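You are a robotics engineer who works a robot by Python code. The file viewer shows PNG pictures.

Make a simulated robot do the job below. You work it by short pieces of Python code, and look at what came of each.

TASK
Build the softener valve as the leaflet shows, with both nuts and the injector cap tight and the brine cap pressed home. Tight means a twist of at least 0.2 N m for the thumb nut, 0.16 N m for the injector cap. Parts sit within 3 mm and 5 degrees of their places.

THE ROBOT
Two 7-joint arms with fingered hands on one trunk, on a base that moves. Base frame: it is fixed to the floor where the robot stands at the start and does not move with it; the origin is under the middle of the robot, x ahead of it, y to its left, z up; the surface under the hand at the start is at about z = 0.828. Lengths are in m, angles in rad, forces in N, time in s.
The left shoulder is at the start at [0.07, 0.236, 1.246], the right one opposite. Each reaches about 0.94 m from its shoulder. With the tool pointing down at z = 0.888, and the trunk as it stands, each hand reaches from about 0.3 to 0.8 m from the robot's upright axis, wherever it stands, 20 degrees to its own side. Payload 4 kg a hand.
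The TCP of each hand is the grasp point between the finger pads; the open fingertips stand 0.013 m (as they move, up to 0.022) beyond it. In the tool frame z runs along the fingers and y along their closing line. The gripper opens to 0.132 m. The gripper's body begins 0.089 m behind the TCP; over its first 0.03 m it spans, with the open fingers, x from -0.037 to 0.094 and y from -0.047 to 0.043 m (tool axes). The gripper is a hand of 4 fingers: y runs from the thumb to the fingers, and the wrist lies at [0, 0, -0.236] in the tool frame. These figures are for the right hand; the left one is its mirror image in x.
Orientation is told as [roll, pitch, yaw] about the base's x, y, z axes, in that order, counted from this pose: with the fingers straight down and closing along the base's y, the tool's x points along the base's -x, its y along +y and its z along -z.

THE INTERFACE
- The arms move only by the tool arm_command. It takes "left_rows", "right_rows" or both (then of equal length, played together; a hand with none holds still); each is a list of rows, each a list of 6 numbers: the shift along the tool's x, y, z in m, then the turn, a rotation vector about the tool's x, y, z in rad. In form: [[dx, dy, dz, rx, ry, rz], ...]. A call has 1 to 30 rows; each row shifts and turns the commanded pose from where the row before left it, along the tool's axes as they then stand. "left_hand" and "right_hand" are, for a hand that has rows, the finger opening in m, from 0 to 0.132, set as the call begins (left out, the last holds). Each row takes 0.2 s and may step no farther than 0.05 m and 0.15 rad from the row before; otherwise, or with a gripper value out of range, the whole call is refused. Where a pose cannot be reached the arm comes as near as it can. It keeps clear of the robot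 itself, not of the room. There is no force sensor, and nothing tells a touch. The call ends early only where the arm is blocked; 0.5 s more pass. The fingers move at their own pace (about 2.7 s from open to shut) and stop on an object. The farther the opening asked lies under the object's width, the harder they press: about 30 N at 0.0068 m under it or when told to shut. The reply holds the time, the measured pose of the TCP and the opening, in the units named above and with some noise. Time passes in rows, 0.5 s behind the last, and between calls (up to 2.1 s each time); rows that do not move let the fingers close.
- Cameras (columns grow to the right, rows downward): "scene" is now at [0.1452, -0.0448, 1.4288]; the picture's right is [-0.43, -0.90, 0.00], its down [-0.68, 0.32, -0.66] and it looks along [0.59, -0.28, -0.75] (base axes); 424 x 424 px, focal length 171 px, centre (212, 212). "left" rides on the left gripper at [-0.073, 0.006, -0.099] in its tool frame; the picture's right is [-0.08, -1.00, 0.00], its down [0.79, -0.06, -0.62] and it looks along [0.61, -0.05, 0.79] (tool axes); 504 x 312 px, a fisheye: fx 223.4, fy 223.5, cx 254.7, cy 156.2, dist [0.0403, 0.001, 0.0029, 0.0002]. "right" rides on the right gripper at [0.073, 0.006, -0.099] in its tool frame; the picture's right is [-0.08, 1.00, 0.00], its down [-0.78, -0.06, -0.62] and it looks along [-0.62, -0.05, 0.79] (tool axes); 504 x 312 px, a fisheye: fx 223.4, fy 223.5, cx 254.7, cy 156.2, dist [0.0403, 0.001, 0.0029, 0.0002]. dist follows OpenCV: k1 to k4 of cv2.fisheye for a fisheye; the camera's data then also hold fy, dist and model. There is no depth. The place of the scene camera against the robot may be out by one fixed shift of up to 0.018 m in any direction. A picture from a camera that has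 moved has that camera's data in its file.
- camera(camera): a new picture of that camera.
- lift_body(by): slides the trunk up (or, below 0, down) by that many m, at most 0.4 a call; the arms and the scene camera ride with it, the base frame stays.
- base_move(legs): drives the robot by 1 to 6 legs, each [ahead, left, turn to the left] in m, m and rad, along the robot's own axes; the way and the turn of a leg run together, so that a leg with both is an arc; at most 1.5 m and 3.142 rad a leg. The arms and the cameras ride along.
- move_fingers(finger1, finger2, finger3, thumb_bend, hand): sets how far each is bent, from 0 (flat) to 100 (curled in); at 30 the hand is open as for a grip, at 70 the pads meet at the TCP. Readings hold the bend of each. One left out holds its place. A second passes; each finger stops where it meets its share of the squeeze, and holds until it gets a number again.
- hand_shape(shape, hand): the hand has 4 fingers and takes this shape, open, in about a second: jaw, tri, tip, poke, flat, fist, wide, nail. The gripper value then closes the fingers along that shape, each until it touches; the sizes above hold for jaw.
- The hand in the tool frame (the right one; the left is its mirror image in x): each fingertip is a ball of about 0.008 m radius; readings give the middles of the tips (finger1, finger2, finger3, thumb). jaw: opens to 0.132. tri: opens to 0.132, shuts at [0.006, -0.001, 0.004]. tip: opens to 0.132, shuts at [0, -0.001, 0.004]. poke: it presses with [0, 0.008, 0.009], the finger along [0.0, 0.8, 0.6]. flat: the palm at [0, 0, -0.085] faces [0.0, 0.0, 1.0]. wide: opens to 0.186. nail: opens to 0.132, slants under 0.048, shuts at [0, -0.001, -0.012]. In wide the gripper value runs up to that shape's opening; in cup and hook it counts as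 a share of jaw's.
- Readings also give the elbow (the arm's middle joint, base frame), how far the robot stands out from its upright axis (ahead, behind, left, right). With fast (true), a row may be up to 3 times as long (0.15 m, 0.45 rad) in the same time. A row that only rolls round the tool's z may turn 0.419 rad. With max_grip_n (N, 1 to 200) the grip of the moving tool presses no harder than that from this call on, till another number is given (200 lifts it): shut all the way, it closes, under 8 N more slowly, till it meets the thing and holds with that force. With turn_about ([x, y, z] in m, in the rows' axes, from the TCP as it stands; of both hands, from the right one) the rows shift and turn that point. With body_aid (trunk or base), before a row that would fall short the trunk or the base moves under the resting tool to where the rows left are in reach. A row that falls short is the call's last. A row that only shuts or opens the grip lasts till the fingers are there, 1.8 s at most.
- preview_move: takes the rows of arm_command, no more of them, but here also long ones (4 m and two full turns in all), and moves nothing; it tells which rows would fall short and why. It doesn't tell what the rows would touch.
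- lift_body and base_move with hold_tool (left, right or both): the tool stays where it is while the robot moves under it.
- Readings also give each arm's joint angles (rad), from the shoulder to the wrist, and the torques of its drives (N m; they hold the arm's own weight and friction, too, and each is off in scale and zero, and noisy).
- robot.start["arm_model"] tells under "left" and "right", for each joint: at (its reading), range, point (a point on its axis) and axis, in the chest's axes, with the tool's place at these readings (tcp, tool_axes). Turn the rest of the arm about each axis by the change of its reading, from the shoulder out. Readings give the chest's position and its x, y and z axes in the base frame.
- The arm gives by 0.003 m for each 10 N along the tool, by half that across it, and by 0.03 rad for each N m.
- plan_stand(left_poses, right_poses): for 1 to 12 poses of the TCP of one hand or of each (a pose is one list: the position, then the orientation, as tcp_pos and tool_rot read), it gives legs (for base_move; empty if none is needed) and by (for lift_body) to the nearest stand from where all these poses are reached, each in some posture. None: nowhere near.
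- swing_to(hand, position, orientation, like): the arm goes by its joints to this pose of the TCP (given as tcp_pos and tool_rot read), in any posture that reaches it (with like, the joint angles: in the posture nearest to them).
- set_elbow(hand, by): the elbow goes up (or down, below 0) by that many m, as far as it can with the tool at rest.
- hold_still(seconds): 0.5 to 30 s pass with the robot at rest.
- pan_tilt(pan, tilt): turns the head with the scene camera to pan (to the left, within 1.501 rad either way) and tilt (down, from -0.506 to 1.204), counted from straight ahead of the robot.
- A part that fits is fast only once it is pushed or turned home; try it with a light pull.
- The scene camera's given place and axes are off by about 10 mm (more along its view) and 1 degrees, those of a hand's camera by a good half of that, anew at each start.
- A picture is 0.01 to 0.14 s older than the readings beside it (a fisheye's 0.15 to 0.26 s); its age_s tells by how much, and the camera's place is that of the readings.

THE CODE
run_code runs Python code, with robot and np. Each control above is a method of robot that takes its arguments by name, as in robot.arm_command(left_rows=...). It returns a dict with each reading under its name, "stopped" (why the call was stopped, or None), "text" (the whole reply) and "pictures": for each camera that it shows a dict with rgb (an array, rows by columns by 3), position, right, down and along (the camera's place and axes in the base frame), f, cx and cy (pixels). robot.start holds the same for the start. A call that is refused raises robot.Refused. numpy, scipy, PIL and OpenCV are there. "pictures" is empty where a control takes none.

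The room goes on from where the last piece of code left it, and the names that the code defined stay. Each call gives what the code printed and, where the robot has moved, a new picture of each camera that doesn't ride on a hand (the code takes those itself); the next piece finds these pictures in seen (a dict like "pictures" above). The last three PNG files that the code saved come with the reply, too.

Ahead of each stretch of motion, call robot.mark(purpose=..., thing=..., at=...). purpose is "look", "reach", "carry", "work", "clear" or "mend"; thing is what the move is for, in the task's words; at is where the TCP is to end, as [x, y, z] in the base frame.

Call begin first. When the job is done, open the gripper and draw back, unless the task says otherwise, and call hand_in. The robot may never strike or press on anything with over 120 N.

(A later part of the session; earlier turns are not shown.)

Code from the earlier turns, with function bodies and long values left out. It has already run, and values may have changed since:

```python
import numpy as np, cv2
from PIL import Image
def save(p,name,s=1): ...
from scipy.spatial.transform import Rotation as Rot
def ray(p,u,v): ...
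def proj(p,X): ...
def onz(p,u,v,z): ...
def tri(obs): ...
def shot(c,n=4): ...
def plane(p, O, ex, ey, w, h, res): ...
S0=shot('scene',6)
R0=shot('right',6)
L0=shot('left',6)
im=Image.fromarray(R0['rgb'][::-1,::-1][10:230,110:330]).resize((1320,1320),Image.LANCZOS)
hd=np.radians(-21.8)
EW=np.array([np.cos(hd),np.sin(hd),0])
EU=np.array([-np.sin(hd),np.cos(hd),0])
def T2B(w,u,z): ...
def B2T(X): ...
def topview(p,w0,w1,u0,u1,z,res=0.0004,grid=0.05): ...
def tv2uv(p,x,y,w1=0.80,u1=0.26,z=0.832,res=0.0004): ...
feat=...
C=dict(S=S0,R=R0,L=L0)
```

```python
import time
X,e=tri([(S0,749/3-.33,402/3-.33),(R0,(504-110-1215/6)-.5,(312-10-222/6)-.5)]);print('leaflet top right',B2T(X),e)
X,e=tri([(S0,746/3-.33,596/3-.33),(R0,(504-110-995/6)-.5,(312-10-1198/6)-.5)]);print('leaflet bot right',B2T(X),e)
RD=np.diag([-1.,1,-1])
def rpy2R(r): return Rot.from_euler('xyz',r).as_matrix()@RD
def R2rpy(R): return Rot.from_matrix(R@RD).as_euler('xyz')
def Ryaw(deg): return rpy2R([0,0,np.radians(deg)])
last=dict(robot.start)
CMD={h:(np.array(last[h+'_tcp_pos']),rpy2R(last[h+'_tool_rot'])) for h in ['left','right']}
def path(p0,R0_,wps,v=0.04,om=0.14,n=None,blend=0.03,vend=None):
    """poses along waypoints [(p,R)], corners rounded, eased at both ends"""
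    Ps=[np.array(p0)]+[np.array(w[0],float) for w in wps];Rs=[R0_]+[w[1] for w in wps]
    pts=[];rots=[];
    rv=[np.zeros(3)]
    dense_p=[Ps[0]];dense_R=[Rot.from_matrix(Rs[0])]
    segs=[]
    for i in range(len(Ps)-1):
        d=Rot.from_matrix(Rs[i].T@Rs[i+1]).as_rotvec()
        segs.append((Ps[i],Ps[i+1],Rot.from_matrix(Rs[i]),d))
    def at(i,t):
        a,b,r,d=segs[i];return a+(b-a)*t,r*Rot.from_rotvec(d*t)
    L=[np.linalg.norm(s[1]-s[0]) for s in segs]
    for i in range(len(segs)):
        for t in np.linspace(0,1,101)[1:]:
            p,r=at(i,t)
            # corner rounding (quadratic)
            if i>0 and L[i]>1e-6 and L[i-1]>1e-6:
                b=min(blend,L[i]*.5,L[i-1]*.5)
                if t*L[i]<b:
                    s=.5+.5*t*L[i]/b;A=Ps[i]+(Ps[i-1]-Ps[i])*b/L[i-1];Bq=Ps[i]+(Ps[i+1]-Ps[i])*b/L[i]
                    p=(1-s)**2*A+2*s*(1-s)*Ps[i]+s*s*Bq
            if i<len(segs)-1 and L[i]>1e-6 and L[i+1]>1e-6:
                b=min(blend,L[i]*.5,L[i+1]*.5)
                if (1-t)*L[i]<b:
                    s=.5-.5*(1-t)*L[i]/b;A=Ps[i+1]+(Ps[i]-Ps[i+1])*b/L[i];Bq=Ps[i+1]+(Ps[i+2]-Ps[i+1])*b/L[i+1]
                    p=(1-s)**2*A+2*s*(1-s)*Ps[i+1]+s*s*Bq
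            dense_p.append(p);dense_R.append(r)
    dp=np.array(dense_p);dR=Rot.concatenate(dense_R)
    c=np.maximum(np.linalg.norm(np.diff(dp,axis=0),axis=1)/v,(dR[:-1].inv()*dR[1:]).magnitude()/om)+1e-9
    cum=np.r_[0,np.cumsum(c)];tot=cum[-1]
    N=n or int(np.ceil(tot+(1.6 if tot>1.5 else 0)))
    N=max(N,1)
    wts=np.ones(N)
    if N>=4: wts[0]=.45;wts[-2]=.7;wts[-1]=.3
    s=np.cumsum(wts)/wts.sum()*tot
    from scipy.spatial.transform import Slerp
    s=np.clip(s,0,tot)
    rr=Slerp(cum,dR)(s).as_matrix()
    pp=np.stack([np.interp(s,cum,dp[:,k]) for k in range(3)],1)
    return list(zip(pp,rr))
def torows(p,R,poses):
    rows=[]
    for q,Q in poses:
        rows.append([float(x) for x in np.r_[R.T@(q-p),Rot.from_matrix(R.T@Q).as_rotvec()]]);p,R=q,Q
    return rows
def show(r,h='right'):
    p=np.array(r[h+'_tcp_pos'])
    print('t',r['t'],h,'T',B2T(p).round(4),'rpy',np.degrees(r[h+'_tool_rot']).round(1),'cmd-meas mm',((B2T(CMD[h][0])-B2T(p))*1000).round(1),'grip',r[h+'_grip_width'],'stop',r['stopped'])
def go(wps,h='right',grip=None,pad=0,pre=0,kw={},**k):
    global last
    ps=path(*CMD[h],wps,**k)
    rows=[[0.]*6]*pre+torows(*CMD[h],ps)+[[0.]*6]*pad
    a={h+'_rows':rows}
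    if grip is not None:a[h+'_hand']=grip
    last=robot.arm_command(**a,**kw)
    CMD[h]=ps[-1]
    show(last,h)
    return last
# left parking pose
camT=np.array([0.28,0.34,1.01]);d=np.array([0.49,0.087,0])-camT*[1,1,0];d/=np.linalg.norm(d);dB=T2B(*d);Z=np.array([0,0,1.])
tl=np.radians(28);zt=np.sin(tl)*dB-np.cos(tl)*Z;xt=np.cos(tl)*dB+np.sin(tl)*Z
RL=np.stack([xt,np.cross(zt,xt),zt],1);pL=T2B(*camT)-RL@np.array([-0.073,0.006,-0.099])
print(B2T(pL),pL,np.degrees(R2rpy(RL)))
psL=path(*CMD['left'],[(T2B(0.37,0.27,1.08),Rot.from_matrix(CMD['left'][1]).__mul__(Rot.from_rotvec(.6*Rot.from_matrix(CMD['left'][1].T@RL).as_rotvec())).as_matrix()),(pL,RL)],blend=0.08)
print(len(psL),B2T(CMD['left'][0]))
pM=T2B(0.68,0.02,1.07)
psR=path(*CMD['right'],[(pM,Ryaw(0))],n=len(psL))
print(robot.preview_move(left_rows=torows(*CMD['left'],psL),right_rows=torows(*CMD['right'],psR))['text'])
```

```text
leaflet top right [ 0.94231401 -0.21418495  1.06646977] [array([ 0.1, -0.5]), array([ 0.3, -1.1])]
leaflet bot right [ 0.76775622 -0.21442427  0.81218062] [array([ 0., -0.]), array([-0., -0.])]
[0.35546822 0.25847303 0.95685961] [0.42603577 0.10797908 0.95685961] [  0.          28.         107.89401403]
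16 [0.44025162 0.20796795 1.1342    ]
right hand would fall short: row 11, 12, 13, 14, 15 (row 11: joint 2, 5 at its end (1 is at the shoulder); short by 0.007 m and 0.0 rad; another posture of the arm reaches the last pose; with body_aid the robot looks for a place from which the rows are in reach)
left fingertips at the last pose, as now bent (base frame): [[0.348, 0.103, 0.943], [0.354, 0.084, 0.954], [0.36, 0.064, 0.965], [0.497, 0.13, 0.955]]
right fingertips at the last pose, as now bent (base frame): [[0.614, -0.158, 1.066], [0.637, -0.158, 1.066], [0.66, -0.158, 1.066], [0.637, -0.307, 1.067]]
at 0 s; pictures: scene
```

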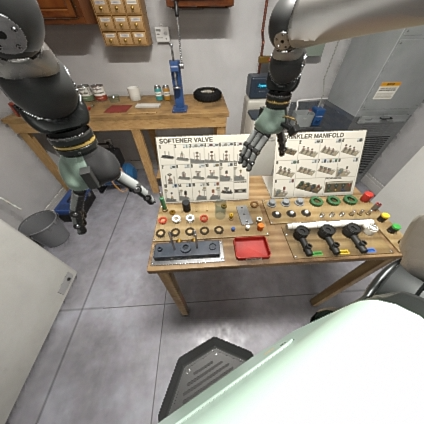

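```python
AM=robot.start['arm_model']
def fk(h,q,ret=False):
    m=AM[h];R=np.eye(3);t=np.zeros(3);pts=[];axs=[]
    for i in range(7):
        a=np.array(m['axis'][i]);a/=np.linalg.norm(a);p=np.array(m['point'][i])
        pts.append(R@p+t);axs.append(R@a)
        Ri=Rot.from_rotvec(a*(q[i]-m['at'][i])).as_matrix()
        t=t+R@(p-Ri@p);R=R@Ri
    P=R@np.array(m['tcp'])+t;Q=R@np.array(m['tool_axes']).T
    return (P,Q,np.array(pts),np.array(axs)) if ret else (P,Q)
from scipy.optimize import least_squares
def ik(h,p,R,chest,q0,wm=0.02):
    rg=np.array(AM[h]['range']);mid=rg.mean(1);hw=(rg[:,1]-rg[:,0])/2
    def f(q):
        P,Q=fk(h,q);s=(q-mid)/hw;s[6]=0
        return np.r_[(P+chest-p)*10,Rot.from_matrix(Q.T@R).as_rotvec()*3,wm*s**4]
    s=least_squares(f,np.clip(q0,rg[:,0]+1e-3,rg[:,1]-1e-3),bounds=(rg[:,0],rg[:,1]))
    P,Q,pts,_=fk(h,s.x,True)
    return s.x,np.linalg.norm(P+chest-p),np.minimum(s.x-rg[:,0],rg[:,1]-s.x)[:6].min(),pts[3]+chest
q0=np.array(AM['right']['at'])
for dz in [0,0.1,0.2]:
    print('lift',dz)
    for nm,T in dict(mid=(0.68,0.02,1.07),piston=(0.70,0.2,0.90),pistonUp=(0.70,0.2,1.02),axis=(0.49,0.087,0.87),axisUp=(0.49,0.087,1.06),brine=(0.49,0.18,0.88),orange=(0.575,-0.22,0.85),plate=(0.655,-0.17,0.85)).items():
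        q,e,m,el=ik('right',T2B(*T),Ryaw(48),np.array([0.005,0,1.245+dz]),q0)
        print(' ',nm,q.round(2),round(e,4),'margin',round(m,2),'elbow',el.round(2))
```

```text
lift 0
  mid [-1.13  2.57  1.22  1.36 -1.47  0.37 -0.08] 0.0189 margin 0.0 elbow [ 0.35 -0.4   1.37]
  piston [-1.15  2.57  0.89  1.64 -0.77  0.24  0.28] 0.1332 margin 0.0 elbow [ 0.36 -0.4   1.35]
  pistonUp [-1.15  2.57  1.15  1.55 -1.05  0.29  0.21] 0.1051 margin 0.0 elbow [ 0.36 -0.4   1.36]
  axis [-1.15  2.57  0.87  2.05 -0.88  0.09  0.55] 0.0504 margin 0.0 elbow [ 0.36 -0.4   1.35]
  axisUp [-1.15  2.57  1.43  1.95 -1.46  0.35  0.54] 0.018 margin 0.0 elbow [ 0.35 -0.4   1.37]
  brine [-1.15  2.57  0.95  2.03 -0.83  0.11  0.58] 0.0984 margin 0.0 elbow [ 0.36 -0.4   1.35]
  orange [-0.91  2.23  0.28  1.9  -0.77  0.16 -0.05] 0.0 margin 0.24 elbow [ 0.26 -0.5   1.36]
  plate [-1.11  2.41  0.44  1.59 -0.76  0.33 -0.04] 0.0 margin 0.05 elbow [ 0.32 -0.45  1.34]
lift 0.1
  mid [-1.15  2.57  0.97  1.47 -1.16  0.37  0.05] 0.0235 margin 0.0 elbow [ 0.36 -0.4   1.45]
  piston [-1.15  2.57  0.71  1.71 -0.57  0.17  0.31] 0.178 margin 0.0 elbow [ 0.36 -0.41  1.45]
  pistonUp [-1.15  2.57  0.93  1.63 -0.81  0.25  0.27] 0.1266 margin 0.0 elbow [ 0.36 -0.4   1.45]
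  axis [-1.15  2.57  0.62  2.06 -0.6  -0.01  0.48] 0.1 margin 0.0 elbow [ 0.36 -0.41  1.45]
  axisUp [-1.15  2.57  1.14  2.01 -1.16  0.22  0.58] 0.0262 margin 0.0 elbow [ 0.36 -0.4   1.46]
  brine [-1.15  2.57  0.73  2.05 -0.6   0.02  0.52] 0.1463 margin 0.0 elbow [ 0.36 -0.41  1.45]
  orange [-1.15  2.55 -0.    1.78 -0.22  0.14  0.15] 0.0062 margin 0.0 elbow [ 0.35 -0.43  1.44]
  plate [-1.15  2.57  0.12  1.63 -0.31  0.26  0.15] 0.0393 margin 0.0 elbow [ 0.35 -0.42  1.44]
lift 0.2
  mid [-1.15  2.57  0.7   1.59 -0.81  0.3   0.17] 0.0474 margin 0.0 elbow [ 0.36 -0.41  1.55]
  piston [-1.15  2.57  0.57  1.76 -0.42  0.11  0.31] 0.2391 margin 0.0 elbow [ 0.36 -0.41  1.55]
  pistonUp [-1.15  2.57  0.75  1.69 -0.61  0.18  0.3 ] 0.1676 margin 0.0 elbow [ 0.36 -0.41  1.55]
  axis [-1.15  2.57  0.44  2.07 -0.4  -0.06  0.41] 0.1708 margin 0.0 elbow [ 0.35 -0.41  1.54]
  axisUp [-1.15  2.57  0.84  2.05 -0.85  0.08  0.55] 0.0542 margin 0.0 elbow [ 0.36 -0.4   1.55]
  brine [-1.15  2.57  0.56  2.06 -0.43 -0.04  0.45] 0.2121 margin 0.0 elbow [ 0.36 -0.41  1.54]
  orange [-1.15  2.41 -0.    1.84 -0.21  0.03  0.03] 0.0963 margin 0.0 elbow [ 0.32 -0.47  1.52]
  plate [-1.15  2.57  0.02  1.73 -0.17  0.13  0.17] 0.1247 margin 0.0 elbow [ 0.35 -0.42  1.54]
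at 0 s; pictures: none, as the robot has not moved
```

```python
rng=np.random.default_rng(0)
TG=dict(mid=(0.68,0.02,1.07),piston=(0.70,0.2,0.90),pistonUp=(0.70,0.2,1.02),axis=(0.49,0.087,0.87),axisUp=(0.49,0.087,1.06),brine=(0.49,0.18,0.88),orange=(0.575,-0.22,0.85),plate=(0.655,-0.17,0.85))
rg=np.array(AM['right']['range'])
sol=[]
for i in range(12):
    q,e,m,el=ik('right',T2B(0.49,0.087,0.9),Ryaw(48),np.array([0.005,0,1.245]),rng.uniform(rg[:,0],rg[:,1]))
    print(q.round(2),round(e,4),round(m,2),el.round(2))
```

```text
[ 1.29 -0.09 -2.57  0.03  1.47  2.01  2.29] 0.1154 0.0 [ 0.39 -0.19  1.13]
[ 1.27 -0.4   2.57  0.03 -1.47  2.01 -0.34] 0.1119 0.0 [ 0.38 -0.11  1.13]
[ 0.18 -0.06 -0.3   1.98  0.   -2.01 -2.1 ] 0.0464 0.0 [ 0.16 -0.2   0.91]
[-1.15  2.57  0.96  2.04 -0.97  0.13  0.57] 0.0403 0.0 [ 0.36 -0.4   1.35]
[-1.15  2.57  0.96  2.04 -0.97  0.13  0.57] 0.0403 0.0 [ 0.36 -0.4   1.35]
[ 1.69 -0.2  -2.57  0.7   1.47  2.01 -3.  ] 0.1558 0.0 [ 0.41 -0.15  1.26]
[ 2.97 -0.4  -1.62  2.51 -0.65  0.19 -3.  ] 0.3031 0.0 [ 0.12 -0.07  1.55]
[ 1.87  0.39 -2.09  1.87 -1.11  0.16  0.6 ] 0.0 0.35 [ 0.39 -0.34  1.33]
[ 0.18 -0.06 -0.3   1.98  0.   -2.01 -2.1 ] 0.0464 0.0 [ 0.16 -0.2   0.91]
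[ 1.27 -0.4  -0.3   0.03  1.11 -1.8  -3.  ] 0.1356 0.0 [ 0.38 -0.09  1.18]
[-1.15  2.57  0.96  2.04 -0.97  0.13  0.57] 0.0403 0.0 [ 0.36 -0.4   1.35]
[ 2.97  2.57  2.51  2.51  0.54 -1.74 -2.11] 0.1469 0.0 [ 0.04 -0.41  0.94]
at 0 s; pictures: none, as the robot has not moved
```

```python
qB=np.array([1.87,0.39,-2.09,1.87,-1.11,0.16,0.6])
for dz in [0,0.08,0.15]:
    print('lift',dz)
    for nm,T in TG.items():
        q,e,m,el=ik('right',T2B(*T),Ryaw(48),np.array([0.005,0,1.245+dz]),qB)
        print(' ',nm,q.round(2),round(e,4),'margin',round(m,2),'elbow',el.round(2))
q,e,m,el=ik('left',pL,RL,np.array([0.005,0,1.245]),np.array(AM['left']['at']));print(q.round(2),e,m,el)
q,e,m,el=ik('left',pL,RL,np.array([0.005,0,1.345]),np.array(AM['left']['at']));print(q.round(2),e,m,el)
```

```text
lift 0
  mid [ 2.17  0.35 -2.34  1.25 -1.24  0.7  -0.04] 0.0 margin 0.22 elbow [ 0.36 -0.33  1.42]
  piston [ 1.64 -0.21 -2.57  0.43 -1.03  0.91  0.06] 0.0068 margin 0.0 elbow [ 0.41 -0.14  1.24]
  pistonUp [ 1.86 -0.2  -2.57  0.54 -1.14  1.03  0.  ] 0.0085 margin 0.0 elbow [ 0.4  -0.15  1.32]
  axis [ 1.79  0.39 -2.08  1.83 -1.11  0.1   0.57] 0.0 margin 0.35 elbow [ 0.4  -0.34  1.3 ]
  axisUp [ 2.28  0.39 -2.11  1.91 -1.13  0.54  0.63] 0.0 margin 0.34 elbow [ 0.33 -0.34  1.45]
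  brine [ 1.79  0.13 -2.07  1.57 -1.1   0.22  0.6 ] 0.0 margin 0.36 elbow [ 0.41 -0.25  1.31]
  orange [ 1.72  1.21 -2.04  1.84 -1.25 -0.03 -0.23] 0.0 margin 0.22 elbow [ 0.22 -0.55  1.25]
  plate [ 1.7   0.94 -2.06  1.51 -1.2   0.11 -0.27] 0.0 margin 0.27 elbow [ 0.3  -0.5   1.26]
lift 0.08
  mid [ 2.    0.41 -2.24  1.28 -1.21  0.52 -0.01] 0.0 margin 0.26 elbow [ 0.38 -0.35  1.45]
  piston [ 1.49 -0.21 -2.57  0.37 -0.93  0.82  0.1 ] 0.0123 margin 0.0 elbow [ 0.4  -0.14  1.27]
  pistonUp [ 1.71 -0.21 -2.57  0.47 -1.07  0.95  0.04] 0.0061 margin 0.0 elbow [ 0.41 -0.14  1.35]
  axis [ 1.57  0.38 -2.03  1.7  -1.11 -0.06  0.47] 0.0 margin 0.36 elbow [ 0.4  -0.34  1.31]
  axisUp [ 2.08  0.4  -2.1   1.92 -1.12  0.34  0.64] 0.0 margin 0.35 elbow [ 0.37 -0.34  1.48]
  brine [ 1.58  0.12 -2.03  1.44 -1.11  0.07  0.5 ] 0.0 margin 0.35 elbow [ 0.42 -0.25  1.32]
  orange [ 1.37  1.17 -1.84  1.71 -1.13 -0.14 -0.31] 0.0 margin 0.33 elbow [ 0.23 -0.54  1.29]
  plate [ 1.44  0.9  -1.91  1.37 -1.12  0.01 -0.36] 0.0 margin 0.34 elbow [ 0.31 -0.49  1.29]
lift 0.15
  mid [ 1.84  0.43 -2.17  1.25 -1.18  0.38 -0.02] 0.0 margin 0.28 elbow [ 0.39 -0.36  1.47]
  piston [ 1.36 -0.21 -2.57  0.32 -0.83  0.73  0.13] 0.0221 margin 0.0 elbow [ 0.39 -0.15  1.3 ]
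  pistonUp [ 1.58 -0.21 -2.57  0.41 -0.99  0.87  0.07] 0.0082 margin 0.0 elbow [ 0.41 -0.14  1.37]
  axis [ 1.36  0.37 -1.96  1.54 -1.1  -0.18  0.33] 0.0 margin 0.37 elbow [ 0.4  -0.33  1.31]
  axisUp [ 1.9   0.39 -2.09  1.88 -1.11  0.18  0.61] 0.0 margin 0.35 elbow [ 0.39 -0.34  1.49]
  brine [ 1.38  0.1  -1.97  1.27 -1.12 -0.06  0.36] 0.0 margin 0.35 elbow [ 0.41 -0.24  1.32]
  orange [ 1.1   1.09 -1.68  1.55 -1.04 -0.2  -0.42] 0.0 margin 0.43 elbow [ 0.24 -0.53  1.31]
  plate [ 1.22  0.83 -1.77  1.19 -1.06 -0.05 -0.47] 0.0 margin 0.41 elbow [ 0.31 -0.47  1.3 ]
[ 1.63  1.   -1.69  2.32 -1.01 -0.04  0.04] 1.4134849992333153e-05 0.19161935331148472 [0.28421963 0.51257302 1.25468947]
[ 1.23  0.98 -1.57  2.2  -0.95 -0.25 -0.21] 6.085360593457225e-06 0.31814478458205997 [0.27749234 0.5082914  1.27269419]
at 0 s; pictures: none, as the robot has not moved
```

```python
TG['nutR']=(0.712,-0.085,0.85);TG['seal1']=(0.58,0.2,0.85);TG['inj']=(0.49,-0.013,0.88)
for dx,dy,dz in [(0.07,0,0),(0.08,0.04,0),(0.09,0.03,0.04)]:
    print('base',dx,dy,dz)
    ch=np.array([0.005+dx,dy,1.245+dz])
    for nm,T in TG.items():
        q,e,m,el=ik('right',T2B(*T),Ryaw(48),ch,qB)
        print(' ',nm,q.round(2),round(e,4),'margin',round(m,2),'elbow',el.round(2))
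    q,e,m,el=ik('left',pL,RL,ch,np.array(AM['left']['at']));print(' left',q.round(2),e,m,el)
```

```text
base 0.07 0 0
  mid [ 2.27  0.52 -2.28  1.62 -1.23  0.58  0.15] 0.0 margin 0.24 elbow [ 0.39 -0.39  1.43]
  piston [ 1.74  0.05 -2.16  0.98 -1.17  0.46  0.14] 0.0 margin 0.3 elbow [ 0.49 -0.22  1.29]
  pistonUp [ 2.01  0.02 -2.27  1.05 -1.18  0.71  0.17] 0.0 margin 0.28 elbow [ 0.46 -0.22  1.38]
  axis [ 1.81  0.43 -2.08  2.08 -1.11  0.    0.76] 0.0 margin 0.36 elbow [ 0.46 -0.35  1.31]
  axisUp [ 2.32  0.46 -2.03  2.16 -1.12  0.5   0.82] 0.0 margin 0.35 elbow [ 0.39 -0.36  1.46]
  brine [ 1.82  0.17 -2.05  1.84 -1.08  0.13  0.8 ] 0.0 margin 0.38 elbow [ 0.48 -0.27  1.32]
  orange [ 1.64  1.4  -1.94  2.07 -1.3  -0.13 -0.19] 0.0 margin 0.16 elbow [ 0.23 -0.57  1.24]
  plate [ 1.73  1.12 -2.05  1.79 -1.23 -0.   -0.19] 0.0 margin 0.24 elbow [ 0.32 -0.54  1.26]
  nutR [ 1.71  0.82 -2.07  1.52 -1.18  0.11 -0.14] 0.0 margin 0.29 elbow [ 0.4  -0.47  1.27]
  seal1 [ 1.71  0.15 -2.06  1.47 -1.11  0.18  0.49] 0.0 margin 0.35 elbow [ 0.49 -0.26  1.28]
  inj [ 1.85  0.74 -2.11  2.29 -1.17 -0.07  0.64] 0.0 margin 0.22 elbow [ 0.41 -0.45  1.31]
 left [ 0.95  0.95 -0.88  2.51 -1.47 -0.14  0.14] 0.0059557383120630875 2.220446049250313e-16 [0.33370411 0.50459569 1.13223254]
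base 0.08 0.04 0
  mid [ 2.3   0.61 -2.31  1.66 -1.26  0.56  0.07] 0.0 margin 0.21 elbow [ 0.39 -0.37  1.43]
  piston [ 1.77  0.18 -2.14  1.12 -1.16  0.41  0.14] 0.0 margin 0.3 elbow [ 0.49 -0.23  1.3 ]
  pistonUp [ 2.03  0.15 -2.25  1.18 -1.18  0.65  0.17] 0.0 margin 0.28 elbow [ 0.47 -0.22  1.38]
  axis [ 1.81  0.56 -2.09  2.16 -1.13 -0.04  0.7 ] 0.0 margin 0.34 elbow [ 0.45 -0.35  1.31]
  axisUp [ 2.35  0.58 -2.06  2.24 -1.15  0.49  0.77] 0.0 margin 0.27 elbow [ 0.38 -0.36  1.45]
  brine [ 1.83  0.29 -2.07  1.95 -1.09  0.09  0.78] 0.0 margin 0.37 elbow [ 0.48 -0.27  1.32]
  orange [ 1.49  1.49 -1.77  2.01 -1.32 -0.12 -0.33] 0.0 margin 0.14 elbow [ 0.21 -0.54  1.24]
  plate [ 1.72  1.21 -2.03  1.75 -1.25 -0.   -0.31] 0.0 margin 0.22 elbow [ 0.3  -0.51  1.25]
  nutR [ 1.71  0.91 -2.06  1.51 -1.19  0.11 -0.23] 0.0 margin 0.27 elbow [ 0.39 -0.45  1.26]
  seal1 [ 1.72  0.26 -2.07  1.58 -1.11  0.14  0.48] 0.0 margin 0.35 elbow [ 0.49 -0.26  1.28]
  inj [ 1.85  0.89 -2.13  2.33 -1.2  -0.1   0.53] 0.0 margin 0.18 elbow [ 0.38 -0.45  1.3 ]
 left [ 1.08  0.81 -1.04  2.51 -1.47 -0.21  0.3 ] 0.007984093979103928 2.220446049250313e-16 [0.38627646 0.51038673 1.13725023]
base 0.09 0.03 0.04
  mid [ 2.22  0.65 -2.26  1.73 -1.23  0.46  0.14] 0.0 margin 0.23 elbow [ 0.4  -0.39  1.45]
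  piston [ 1.68  0.17 -2.1   1.12 -1.15  0.32  0.14] 0.0 margin 0.32 elbow [ 0.51 -0.24  1.31]
  pistonUp [ 1.96  0.17 -2.2   1.23 -1.17  0.55  0.21] 0.0 margin 0.3 elbow [ 0.49 -0.24  1.4 ]
  axis [ 1.69  0.52 -2.08  2.12 -1.13 -0.14  0.7 ] 0.0 margin 0.34 elbow [ 0.47 -0.35  1.31]
  axisUp [ 2.24  0.56 -2.05  2.28 -1.13  0.37  0.83] 0.0 margin 0.24 elbow [ 0.41 -0.36  1.47]
  brine [ 1.72  0.26 -2.06  1.91 -1.09 -0.    0.78] 0.0 margin 0.37 elbow [ 0.5  -0.26  1.32]
  orange [ 1.27  1.47 -1.67  2.01 -1.22 -0.19 -0.33] 0.0 margin 0.25 elbow [ 0.22 -0.55  1.26]
  plate [ 1.54  1.21 -1.93  1.75 -1.19 -0.08 -0.31] 0.0 margin 0.28 elbow [ 0.31 -0.52  1.27]
  nutR [ 1.58  0.91 -1.99  1.51 -1.16  0.03 -0.23] 0.0 margin 0.31 elbow [ 0.4  -0.46  1.28]
  seal1 [ 1.61  0.24 -2.04  1.54 -1.11  0.06  0.46] 0.0 margin 0.36 elbow [ 0.5  -0.26  1.29]
  inj [ 1.7   0.86 -2.1   2.3  -1.19 -0.21  0.53] 0.0 margin 0.21 elbow [ 0.41 -0.45  1.3 ]
 left [ 0.85  0.84 -0.96  2.51 -1.47 -0.34  0.17] 0.005587749027323756 2.220446049250313e-16 [0.36094495 0.50927813 1.13413262]
at 0 s; pictures: none, as the robot has not moved
```

```python
print(tri([(S0,229/3,825/3),(L0,219/2.5,120/2.5)]))
camT=np.array([0.335,0.385,1.01]);d=np.array([0.49,0.087,0])-camT*[1,1,0];d/=np.linalg.norm(d);dB=T2B(*d)
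tl=np.radians(30);zt=np.sin(tl)*dB-np.cos(tl)*Z;xt=np.cos(tl)*dB+np.sin(tl)*Z
RL=np.stack([xt,np.cross(zt,xt),zt],1);pL=T2B(*camT)-RL@np.array([-0.073,0.006,-0.099])
pL0=pL-[0.06,0,0]
print(B2T(pL),pL0,np.degrees(R2rpy(RL)))
q,e,m,el=ik('left',pL0,RL,np.array([0.005,0,1.245]),np.array(AM['left']['at']));print(' left',q.round(2),e,m,el)
def Rmix(A,B,t): return A@Rot.from_rotvec(t*Rot.from_matrix(A.T@B).as_rotvec()).as_matrix()
psL=path(*CMD['left'],[(np.array([0.44,0.13,1.08]),Rmix(CMD['left'][1],RL,.5)),(pL0,RL)],blend=0.08)
print(len(psL),robot.preview_move(left_rows=torows(*CMD['left'],psL))['text'])
```

```text
(array([0.50449851, 0.2585199 , 0.92644359]), [array([-9.4, -0.9]), array([14.9,  0.2])])
[0.39233719 0.28776722 0.96076349] [0.41114701 0.12148638 0.96076349] [-6.36110936e-15  3.00000000e+01  9.56804851e+01]
 left [ 1.61  1.08 -1.66  2.3  -1.01  0.1  -0.23] 1.2057354198312722e-05 0.2141751330425472 [0.26298699 0.52791142 1.24939896]
14 every row is in reach
left fingertips at the last pose, as now bent (base frame): [[0.333, 0.132, 0.946], [0.335, 0.112, 0.958], [0.337, 0.092, 0.97], [0.485, 0.127, 0.959]]
at 0 s; pictures: scene
```

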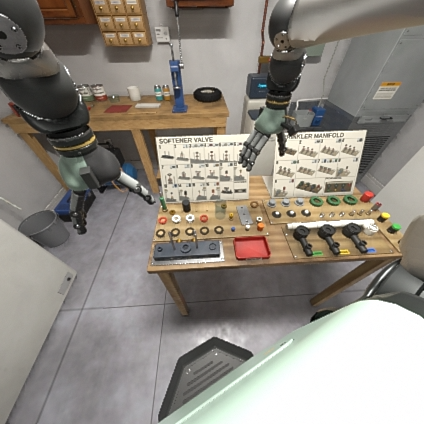

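```python
robot.mark(purpose='clear',thing='valve body (left hand out of the way, watching)',at=[float(x) for x in pL0])
last=robot.arm_command(left_rows=torows(*CMD['left'],psL));CMD['left']=psL[-1];show(last,'left')
print(last['left_joint angles'],last['chest position'])
pM0=T2B(0.63,-0.01,1.115)
qM,e,m,el=ik('right',pM0,Ryaw(3),np.array(last['chest position']),qB);print(qM,e,m)
robot.mark(purpose='reach',thing='piston',at=[float(x) for x in pM0])
last=robot.swing_to(hand='right',position=[float(x) for x in pM0],orientation=[0,0,float(np.radians(3))],like=[float(x) for x in qM])
CMD['right']=(pM0,Ryaw(3));show(last);print(last['text'])
R1=shot('right',6);L1=shot('left',4)
save(R1,'a.png',2.5);save(L1,'b.png',2.5)
```

```text
t 3.9 left T [0.3346 0.2656 0.9623] rpy [-0.2 30.1 95.6] cmd-meas mm [ 2.  -0.1 -1.5] grip 0.1319 stop None
[1.789, 1.077, -1.871, 2.325, -0.909, 0.115, -0.209] [0.003, -0.0002, 1.2462]
[ 2.35009096  0.4601152  -2.34874406  1.51524225 -1.25090893  0.70313463
  0.84120485] 9.257586643238471e-06 0.21517106704884514
t 11.1 right T [ 0.6304 -0.0105  1.1141] rpy [0.  0.  3.2] cmd-meas mm [-0.4  0.5  0.9] grip 0.1317 stop None
t: 11.1
left_tcp_pos: [0.4074, 0.1223, 0.9631]
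left_tool_rot: [-0.003, 0.525, 1.668]
left_grip_width: 0.1319
left_shape: jaw
left_bend: [30.0, 30.0, 30.0, 30.0]
left_fingertips: [[-0.0226, 0.074, 0.0048], [0.0006, 0.0739, 0.0045], [0.023, 0.0747, 0.0048], [-0.0003, -0.0755, 0.0041]]
left_joint angles: [1.798, 1.079, -1.88, 2.328, -0.904, 0.115, -0.208]
left_joint torques: [19.18, -2.21, 10.63, 0.21, 0.8, 0.22, 0.2]
left_elbow: [0.2586, 0.5314, 1.2782]
right_tcp_pos: [0.5814, -0.2439, 1.1141]
right_tool_rot: [0.0, 0.0, 0.055]
right_grip_width: 0.1317
right_shape: jaw
right_bend: [30.0, 30.0, 30.0, 30.0]
right_fingertips: [[0.0228, 0.0743, 0.0055], [-0.0003, 0.0738, 0.0047], [-0.0233, 0.074, 0.005], [-0.0002, -0.0745, 0.0038]]
right_joint angles: [2.365, 0.471, -2.339, 1.539, -1.258, 0.695, 0.85]
right_joint torques: [20.41, -2.33, 5.66, -4.89, 0.08, 0.04, 0.06]
right_elbow: [0.3104, -0.3717, 1.4591]
trunk travel left (down, up): [-0.725, 0.215]
robot x, y, heading: [0.0022, 0.0016, 0.005]
stands out: [0.636, 0.288, 0.599, 0.457]
chest position: [0.0048, 0.0003, 1.246]
chest axes: [[1.0, 0.0, -0.0034], [0.0, 1.0, -0.0004], [0.0034, 0.0004, 1.0]]
head pan, tilt: [-0.445, 0.852]
at 11 s; pictures: scene, a.png, b.png
```

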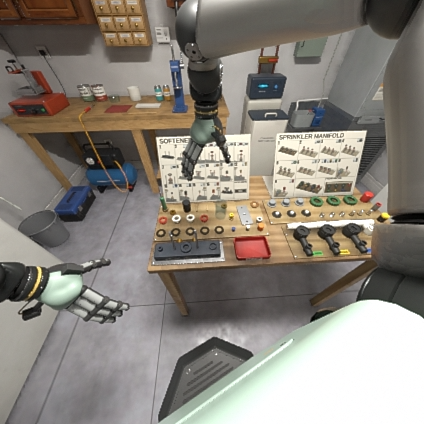

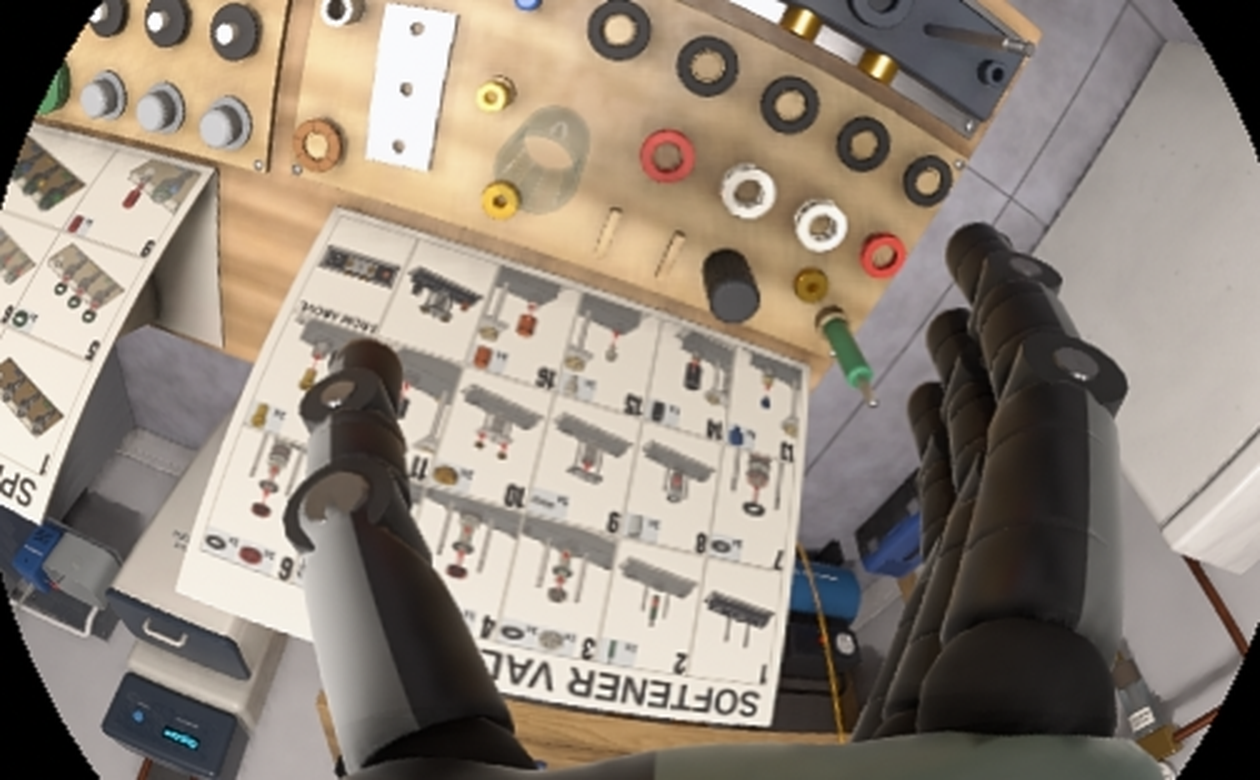

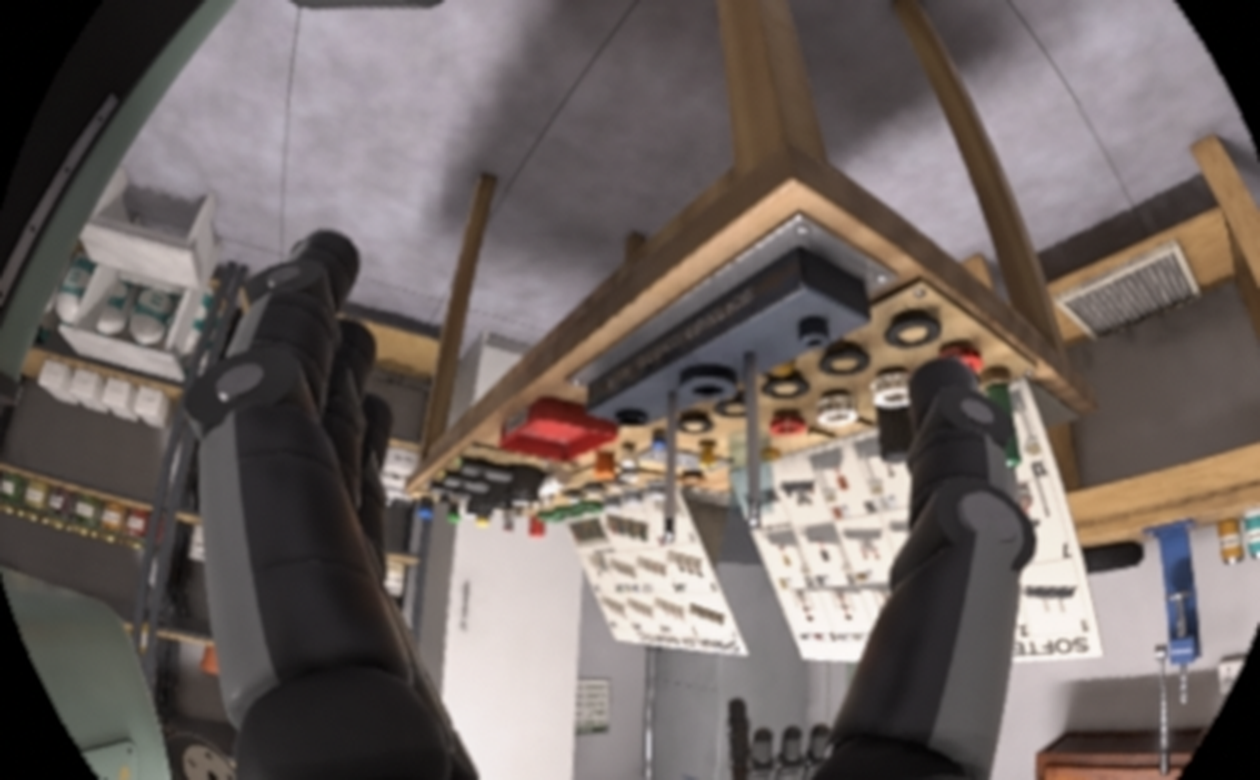

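```python
robot.mark(purpose='reach',thing='piston',at=[float(x) for x in pM0+[0.06,0,0]])
last=robot.base_move(legs=[[0.06,0,0]])
print(last['text'])
for h in CMD: CMD[h]=(np.array(last[h+'_tcp_pos']),rpy2R(last[h+'_tool_rot']))
R2=shot('right',8);L2=shot('left',6);S2=shot('scene',4)
def leaf(p,res=0.0003):
    ey=T2B(-0.187,0,-0.236);ey/=np.linalg.norm(ey)
    return plane(p,T2B(0.942,0.22,1.066)-ey*0.01,-EU,ey,0.45,0.33,res)
Image.fromarray(leaf(R2)).save('a.png');Image.fromarray(leaf(R0)).save('b.png');save(R2,'c.png',2.5)
```

```text
t: 12.7
left_tcp_pos: [0.4688, 0.1228, 0.9627]
left_tool_rot: [-0.002, 0.524, 1.67]
left_grip_width: 0.1319
left_shape: jaw
left_bend: [30.0, 30.0, 30.0, 30.0]
left_fingertips: [[-0.0226, 0.074, 0.0048], [0.0006, 0.0739, 0.0045], [0.023, 0.0747, 0.0048], [-0.0003, -0.0755, 0.0041]]
left_joint angles: [1.798, 1.079, -1.88, 2.33, -0.904, 0.115, -0.208]
left_joint torques: [19.88, -2.01, 11.01, 0.41, 0.74, 0.13, 0.25]
left_elbow: [0.316, 0.5282, 1.2792]
right_tcp_pos: [0.6421, -0.2436, 1.1138]
right_tool_rot: [0.0, 0.0, 0.055]
right_grip_width: 0.1317
right_shape: jaw
right_bend: [30.0, 30.0, 30.0, 30.0]
right_fingertips: [[0.0228, 0.0743, 0.0055], [-0.0003, 0.0738, 0.0047], [-0.0233, 0.074, 0.005], [-0.0002, -0.0745, 0.0038]]
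right_joint angles: [2.367, 0.473, -2.337, 1.543, -1.258, 0.695, 0.852]
right_joint torques: [20.14, -2.51, 6.28, -5.13, -0.07, -0.08, 0.13]
right_elbow: [0.3694, -0.3693, 1.4607]
trunk travel left (down, up): [-0.725, 0.215]
robot x, y, heading: [0.0591, -0.0006, 0.002]
stands out: [0.636, 0.288, 0.6, 0.457]
chest position: [0.065, -0.0001, 1.2438]
chest axes: [[1.0, 0.0, -0.0042], [0.0, 1.0, -0.0004], [0.0042, 0.0004, 1.0]]
head pan, tilt: [-0.445, 0.852]
at 13 s; pictures: scene, a.png, b.png, c.png
```

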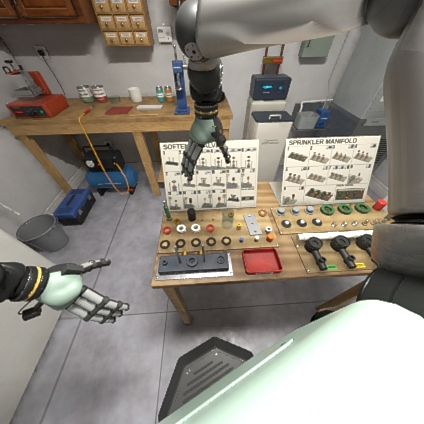

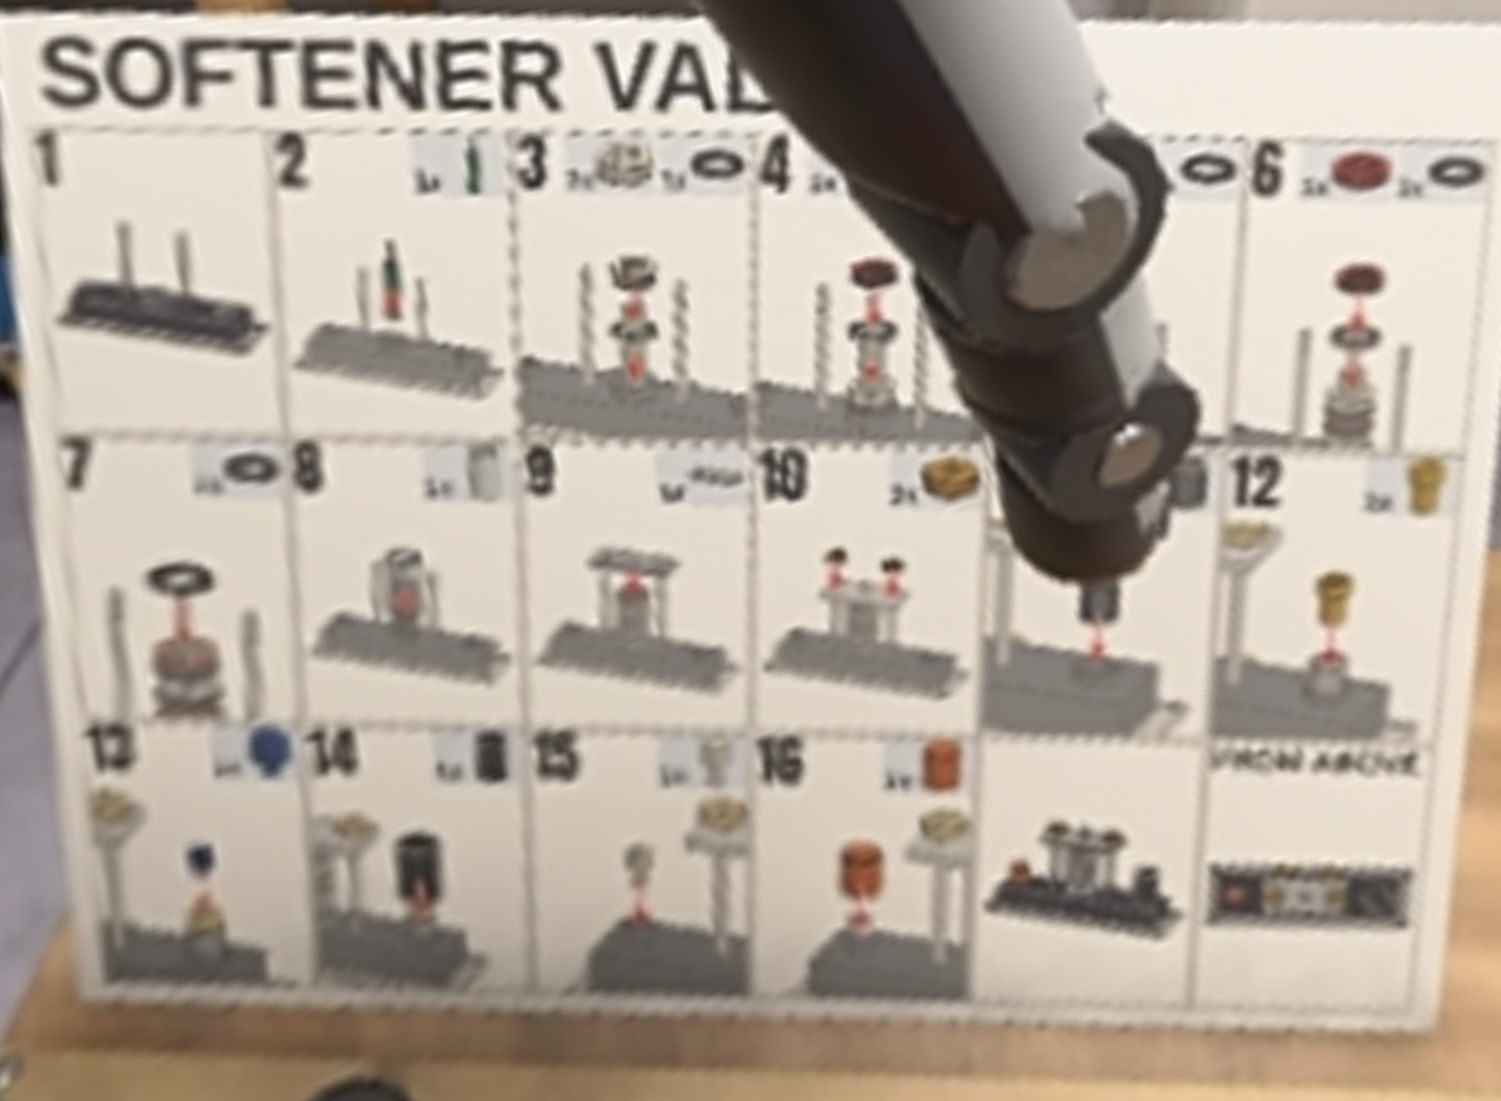

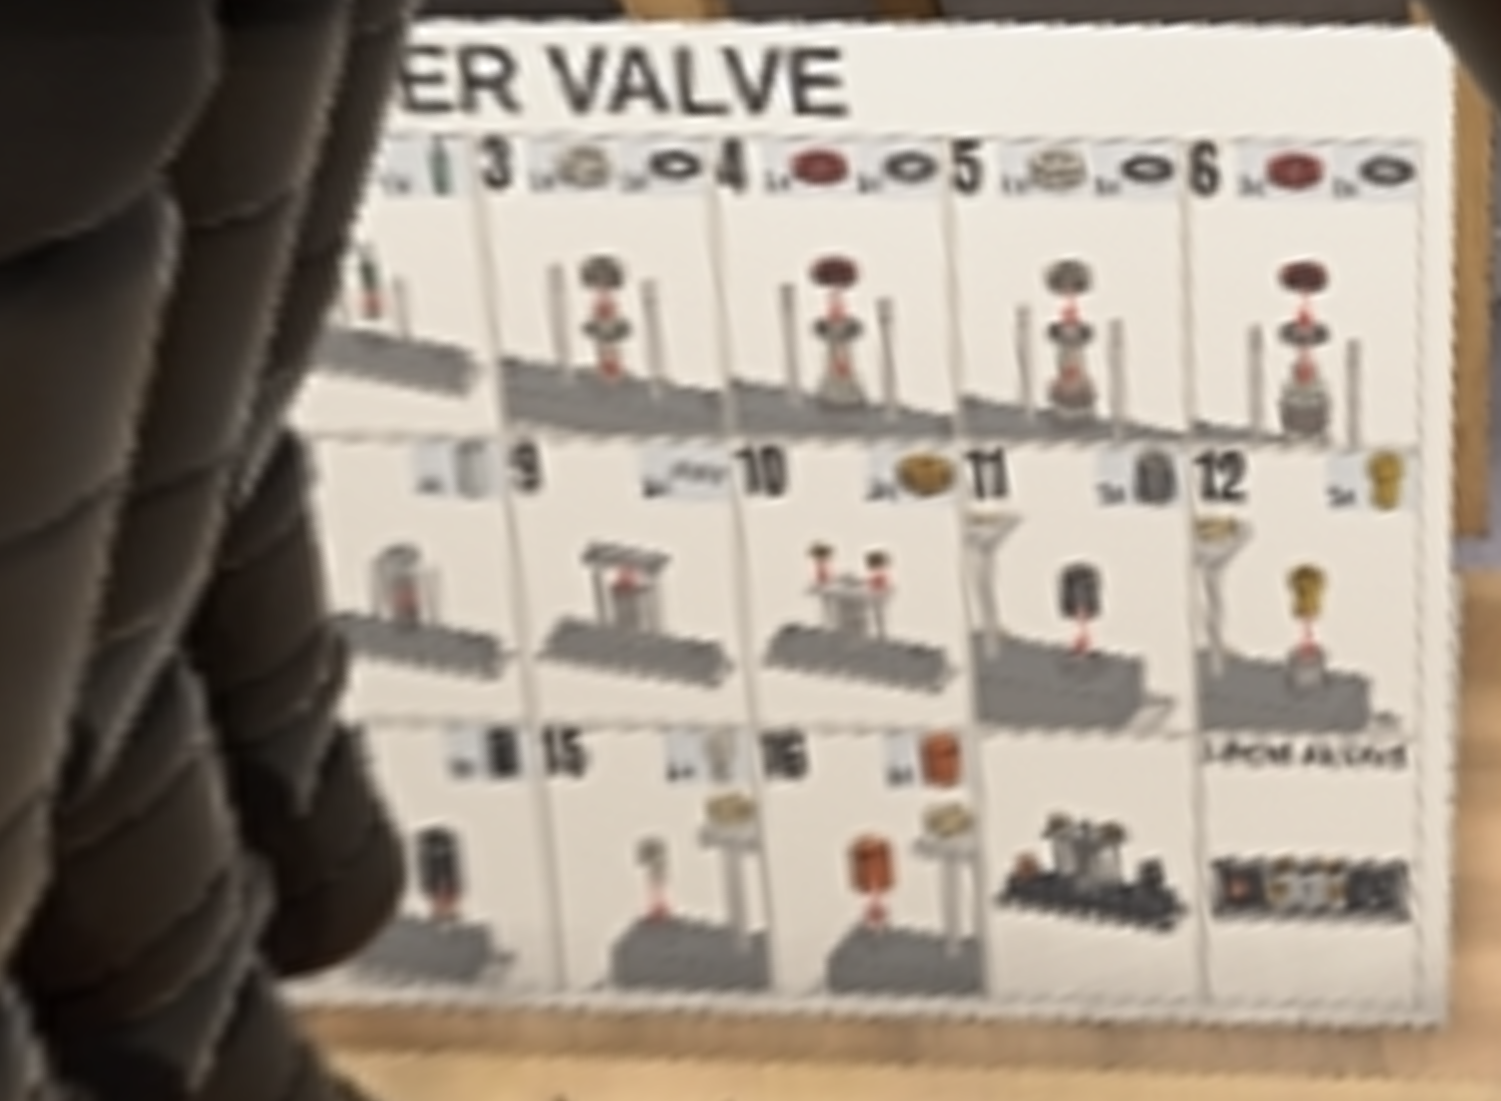

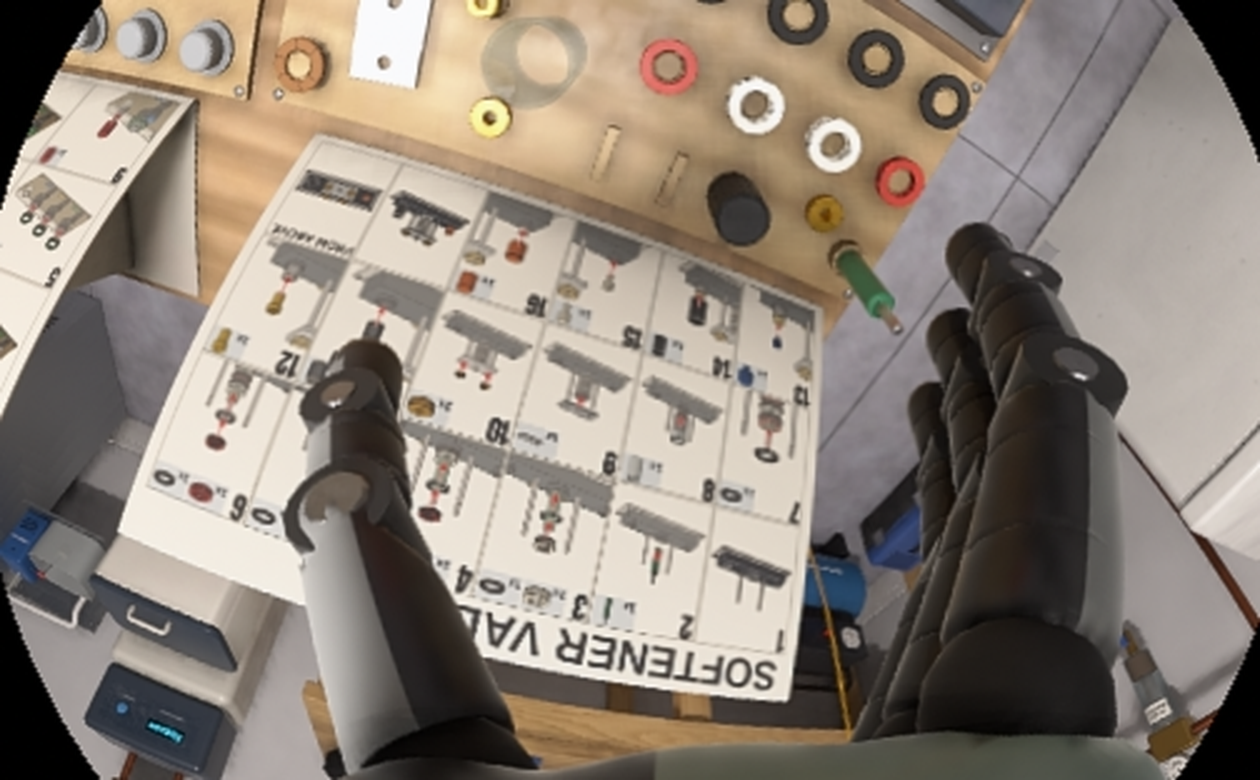

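```python
from scipy.ndimage import map_coordinates
def corr(p,c):
    q=dict(p);M=np.stack([p['right'],p['down'],p['along']],1)
    U,_,Vt=np.linalg.svd(M);M=U@Vt
    q['position']=p['position']+M@c[:3];M2=M@Rot.from_rotvec(c[3:6]).as_matrix()
    q['right'],q['down'],q['along']=M2.T
    return q
def silh(cam,cx,cy,r,z0,z1,parts='tbs',n=40):
    """silhouette sample spec of a vertical cylinder (T coords): list of (kind,angle,frac)"""
    C=B2T(cam);a0=np.arctan2(C[1]-cy,C[0]-cx);D=np.hypot(C[1]-cy,C[0]-cx)
    half=np.arccos(min(1,r/D)) if D>r else 0
    out=[]
    for a in np.linspace(-np.pi,np.pi,n,endpoint=False):
        near=abs(a)<half
        if 'T' in parts or ('t' in parts and not near): out.append((0,a0+a,1.))
        if 'b' in parts and near: out.append((0,a0+a,0.))
        if 'i' in parts and near: out.append((0,a0+a,1.))   # hole: near top edge
        if 'j' in parts and not near: out.append((0,a0+a,0.)) # hole: far bottom edge
    if 's' in parts and D>r:
        for f in np.linspace(.1,.9,max(2,int((z1-z0)/0.004))):
            out+= [(1,a0+half,f),(1,a0-half,f)]
    return np.array(out)
def spts(sp,cx,cy,r,z0,z1):
    a=sp[:,1];P=np.stack([cx+r*np.cos(a),cy+r*np.sin(a),z0+(z1-z0)*sp[:,2]],1)
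    t=np.where(sp[:,:1]==0,np.stack([-np.sin(a),np.cos(a),0*a],1),np.array([0,0,1.]))
    M=np.stack([EW,EU,Z]);return P@M,t@M
def edges(p,P,t,rad=3.,minc=12,mask=None):
    uv=proj(p,P);d=proj(p,P+t*1e-4)-uv;d/=np.linalg.norm(d,axis=1,keepdims=True)+1e-12
    nn=np.stack([-d[:,1],d[:,0]],1);s=np.arange(-rad-1,rad+1.01,.25)
    if '_f' not in p: p['_f']=cv2.GaussianBlur(p['rgb'].astype(np.float32),(0,0),.5)
    im=p['_f'];pr=0
    for o in(-.6,0,.6):
        q=uv[:,None]+nn[:,None]*s[None,:,None]+d[:,None]*o
        pr=pr+cv2.remap(im,q[...,0].astype(np.float32),q[...,1].astype(np.float32),cv2.INTER_CUBIC)/3
    g=np.linalg.norm(pr[:,4:]-pr[:,:-4],axis=2);ss=s[2:-2]
    k=np.argmax(g*np.exp(-.5*(ss/(rad*.9))**2),1)
    off=np.zeros(len(P));ok=np.zeros(len(P),bool)
    for i,j in enumerate(k):
        while 0<j<len(ss)-1 and (g[i,j+1]>g[i,j] or g[i,j-1]>g[i,j]): j=j+1 if g[i,j+1]>g[i,j-1] else j-1
        if 2<=j<len(ss)-2 and g[i,j]>minc:
            w=np.maximum(g[i,j-2:j+3]-g[i,j]*.6,0);off[i]=(w*ss[j-2:j+3]).sum()/w.sum();ok[i]=True
    H,W=im.shape[:2]
    ok&=(uv[:,0]>2)&(uv[:,0]<W-3)&(uv[:,1]>2)&(uv[:,1]<H-3)
    if mask is not None: ok&=mask[np.clip(uv[:,1].astype(int),0,H-1),np.clip(uv[:,0].astype(int),0,W-1)]
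    return uv+nn*off[:,None],nn,ok
def crop(p,X,half=40,s=8,draw=[],flip=True):
    c=proj(p,X) if len(X)==3 else np.array(X,float)
    hx,hy=(half,half) if np.isscalar(half) else half
    x0,y0=c[0]-hx,c[1]-hy
    M=np.array([[s,0,-x0*s],[0,s,-y0*s]],float)
    im=cv2.warpAffine(p['rgb'],M,(int(2*hx*s),int(2*hy*s)),flags=cv2.INTER_CUBIC)
    for pts,col in draw:
        pts=np.atleast_2d(pts);uv=proj(p,pts) if pts.shape[1]==3 else pts
        for u,v in uv: cv2.circle(im,(int(round((u-x0)*s)),int(round((v-y0)*s))),1,col,-1)
    return im[::-1,::-1].copy() if flip else im
def circ(w,u,r,z,n=48):
    a=np.linspace(0,2*np.pi,n,endpoint=False);return np.stack([w+r*np.cos(a),u+r*np.sin(a),z+0*a],1)@np.stack([EW,EU,Z])
ps=[robot.camera(camera='right') for i in range(5)]
print([ (q['t'],q['pictures']['right']['position'],q.get('right_tcp_pos')) for q in ps])
Image.fromarray(topview(R1,0.45,0.78,-0.26,0.26,0.838)).save('a.png')
Image.fromarray(topview(R2,0.45,0.78,-0.26,0.26,0.838)).save('b.png')
Image.fromarray(crop(L2,T2B(0.52,0.1,0.89),(90,70),7)).save('c.png')
```

```text
Traceback (most recent call last):
  File "code13", line 60, in <module>
    print([ (q['t'],q['pictures']['right']['position'],q.get('right_tcp_pos')) for q in ps])
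             ~^^^^^
KeyError: 't'
at 13 s; pictures: none, as the robot has not moved
```

```python
print(ps[0].keys(),ps[0]['text'])
print([q['pictures']['right']['position'] for q in ps],[q['pictures']['right']['along'] for q in ps])
print(np.std([q['pictures']['right']['rgb'][100:110,200:210].astype(float) for q in ps],0).mean())
Image.fromarray(topview(R1,0.45,0.78,-0.26,0.26,0.838)).save('a.png')
Image.fromarray(topview(R2,0.45,0.78,-0.26,0.26,0.838)).save('b.png')
Image.fromarray(crop(L2,T2B(0.52,0.1,0.89),(90,70),7)).save('c.png')
```

```text
dict_keys(['stopped', 'text', 'taken', 'pictures']) taken
[array([ 0.5677, -0.2418,  1.2127]), array([ 0.5677, -0.2418,  1.2127]), array([ 0.5677, -0.2418,  1.2127]), array([ 0.5677, -0.2418,  1.2127]), array([ 0.5677, -0.2418,  1.2127])] [array([ 0.6167, -0.0148, -0.7871]), array([ 0.6167, -0.0148, -0.7871]), array([ 0.6167, -0.0148, -0.7871]), array([ 0.6167, -0.0148, -0.7871]), array([ 0.6167, -0.0148, -0.7871])]
8.221474621698519
at 13 s; pictures: a.png, b.png, c.png
```

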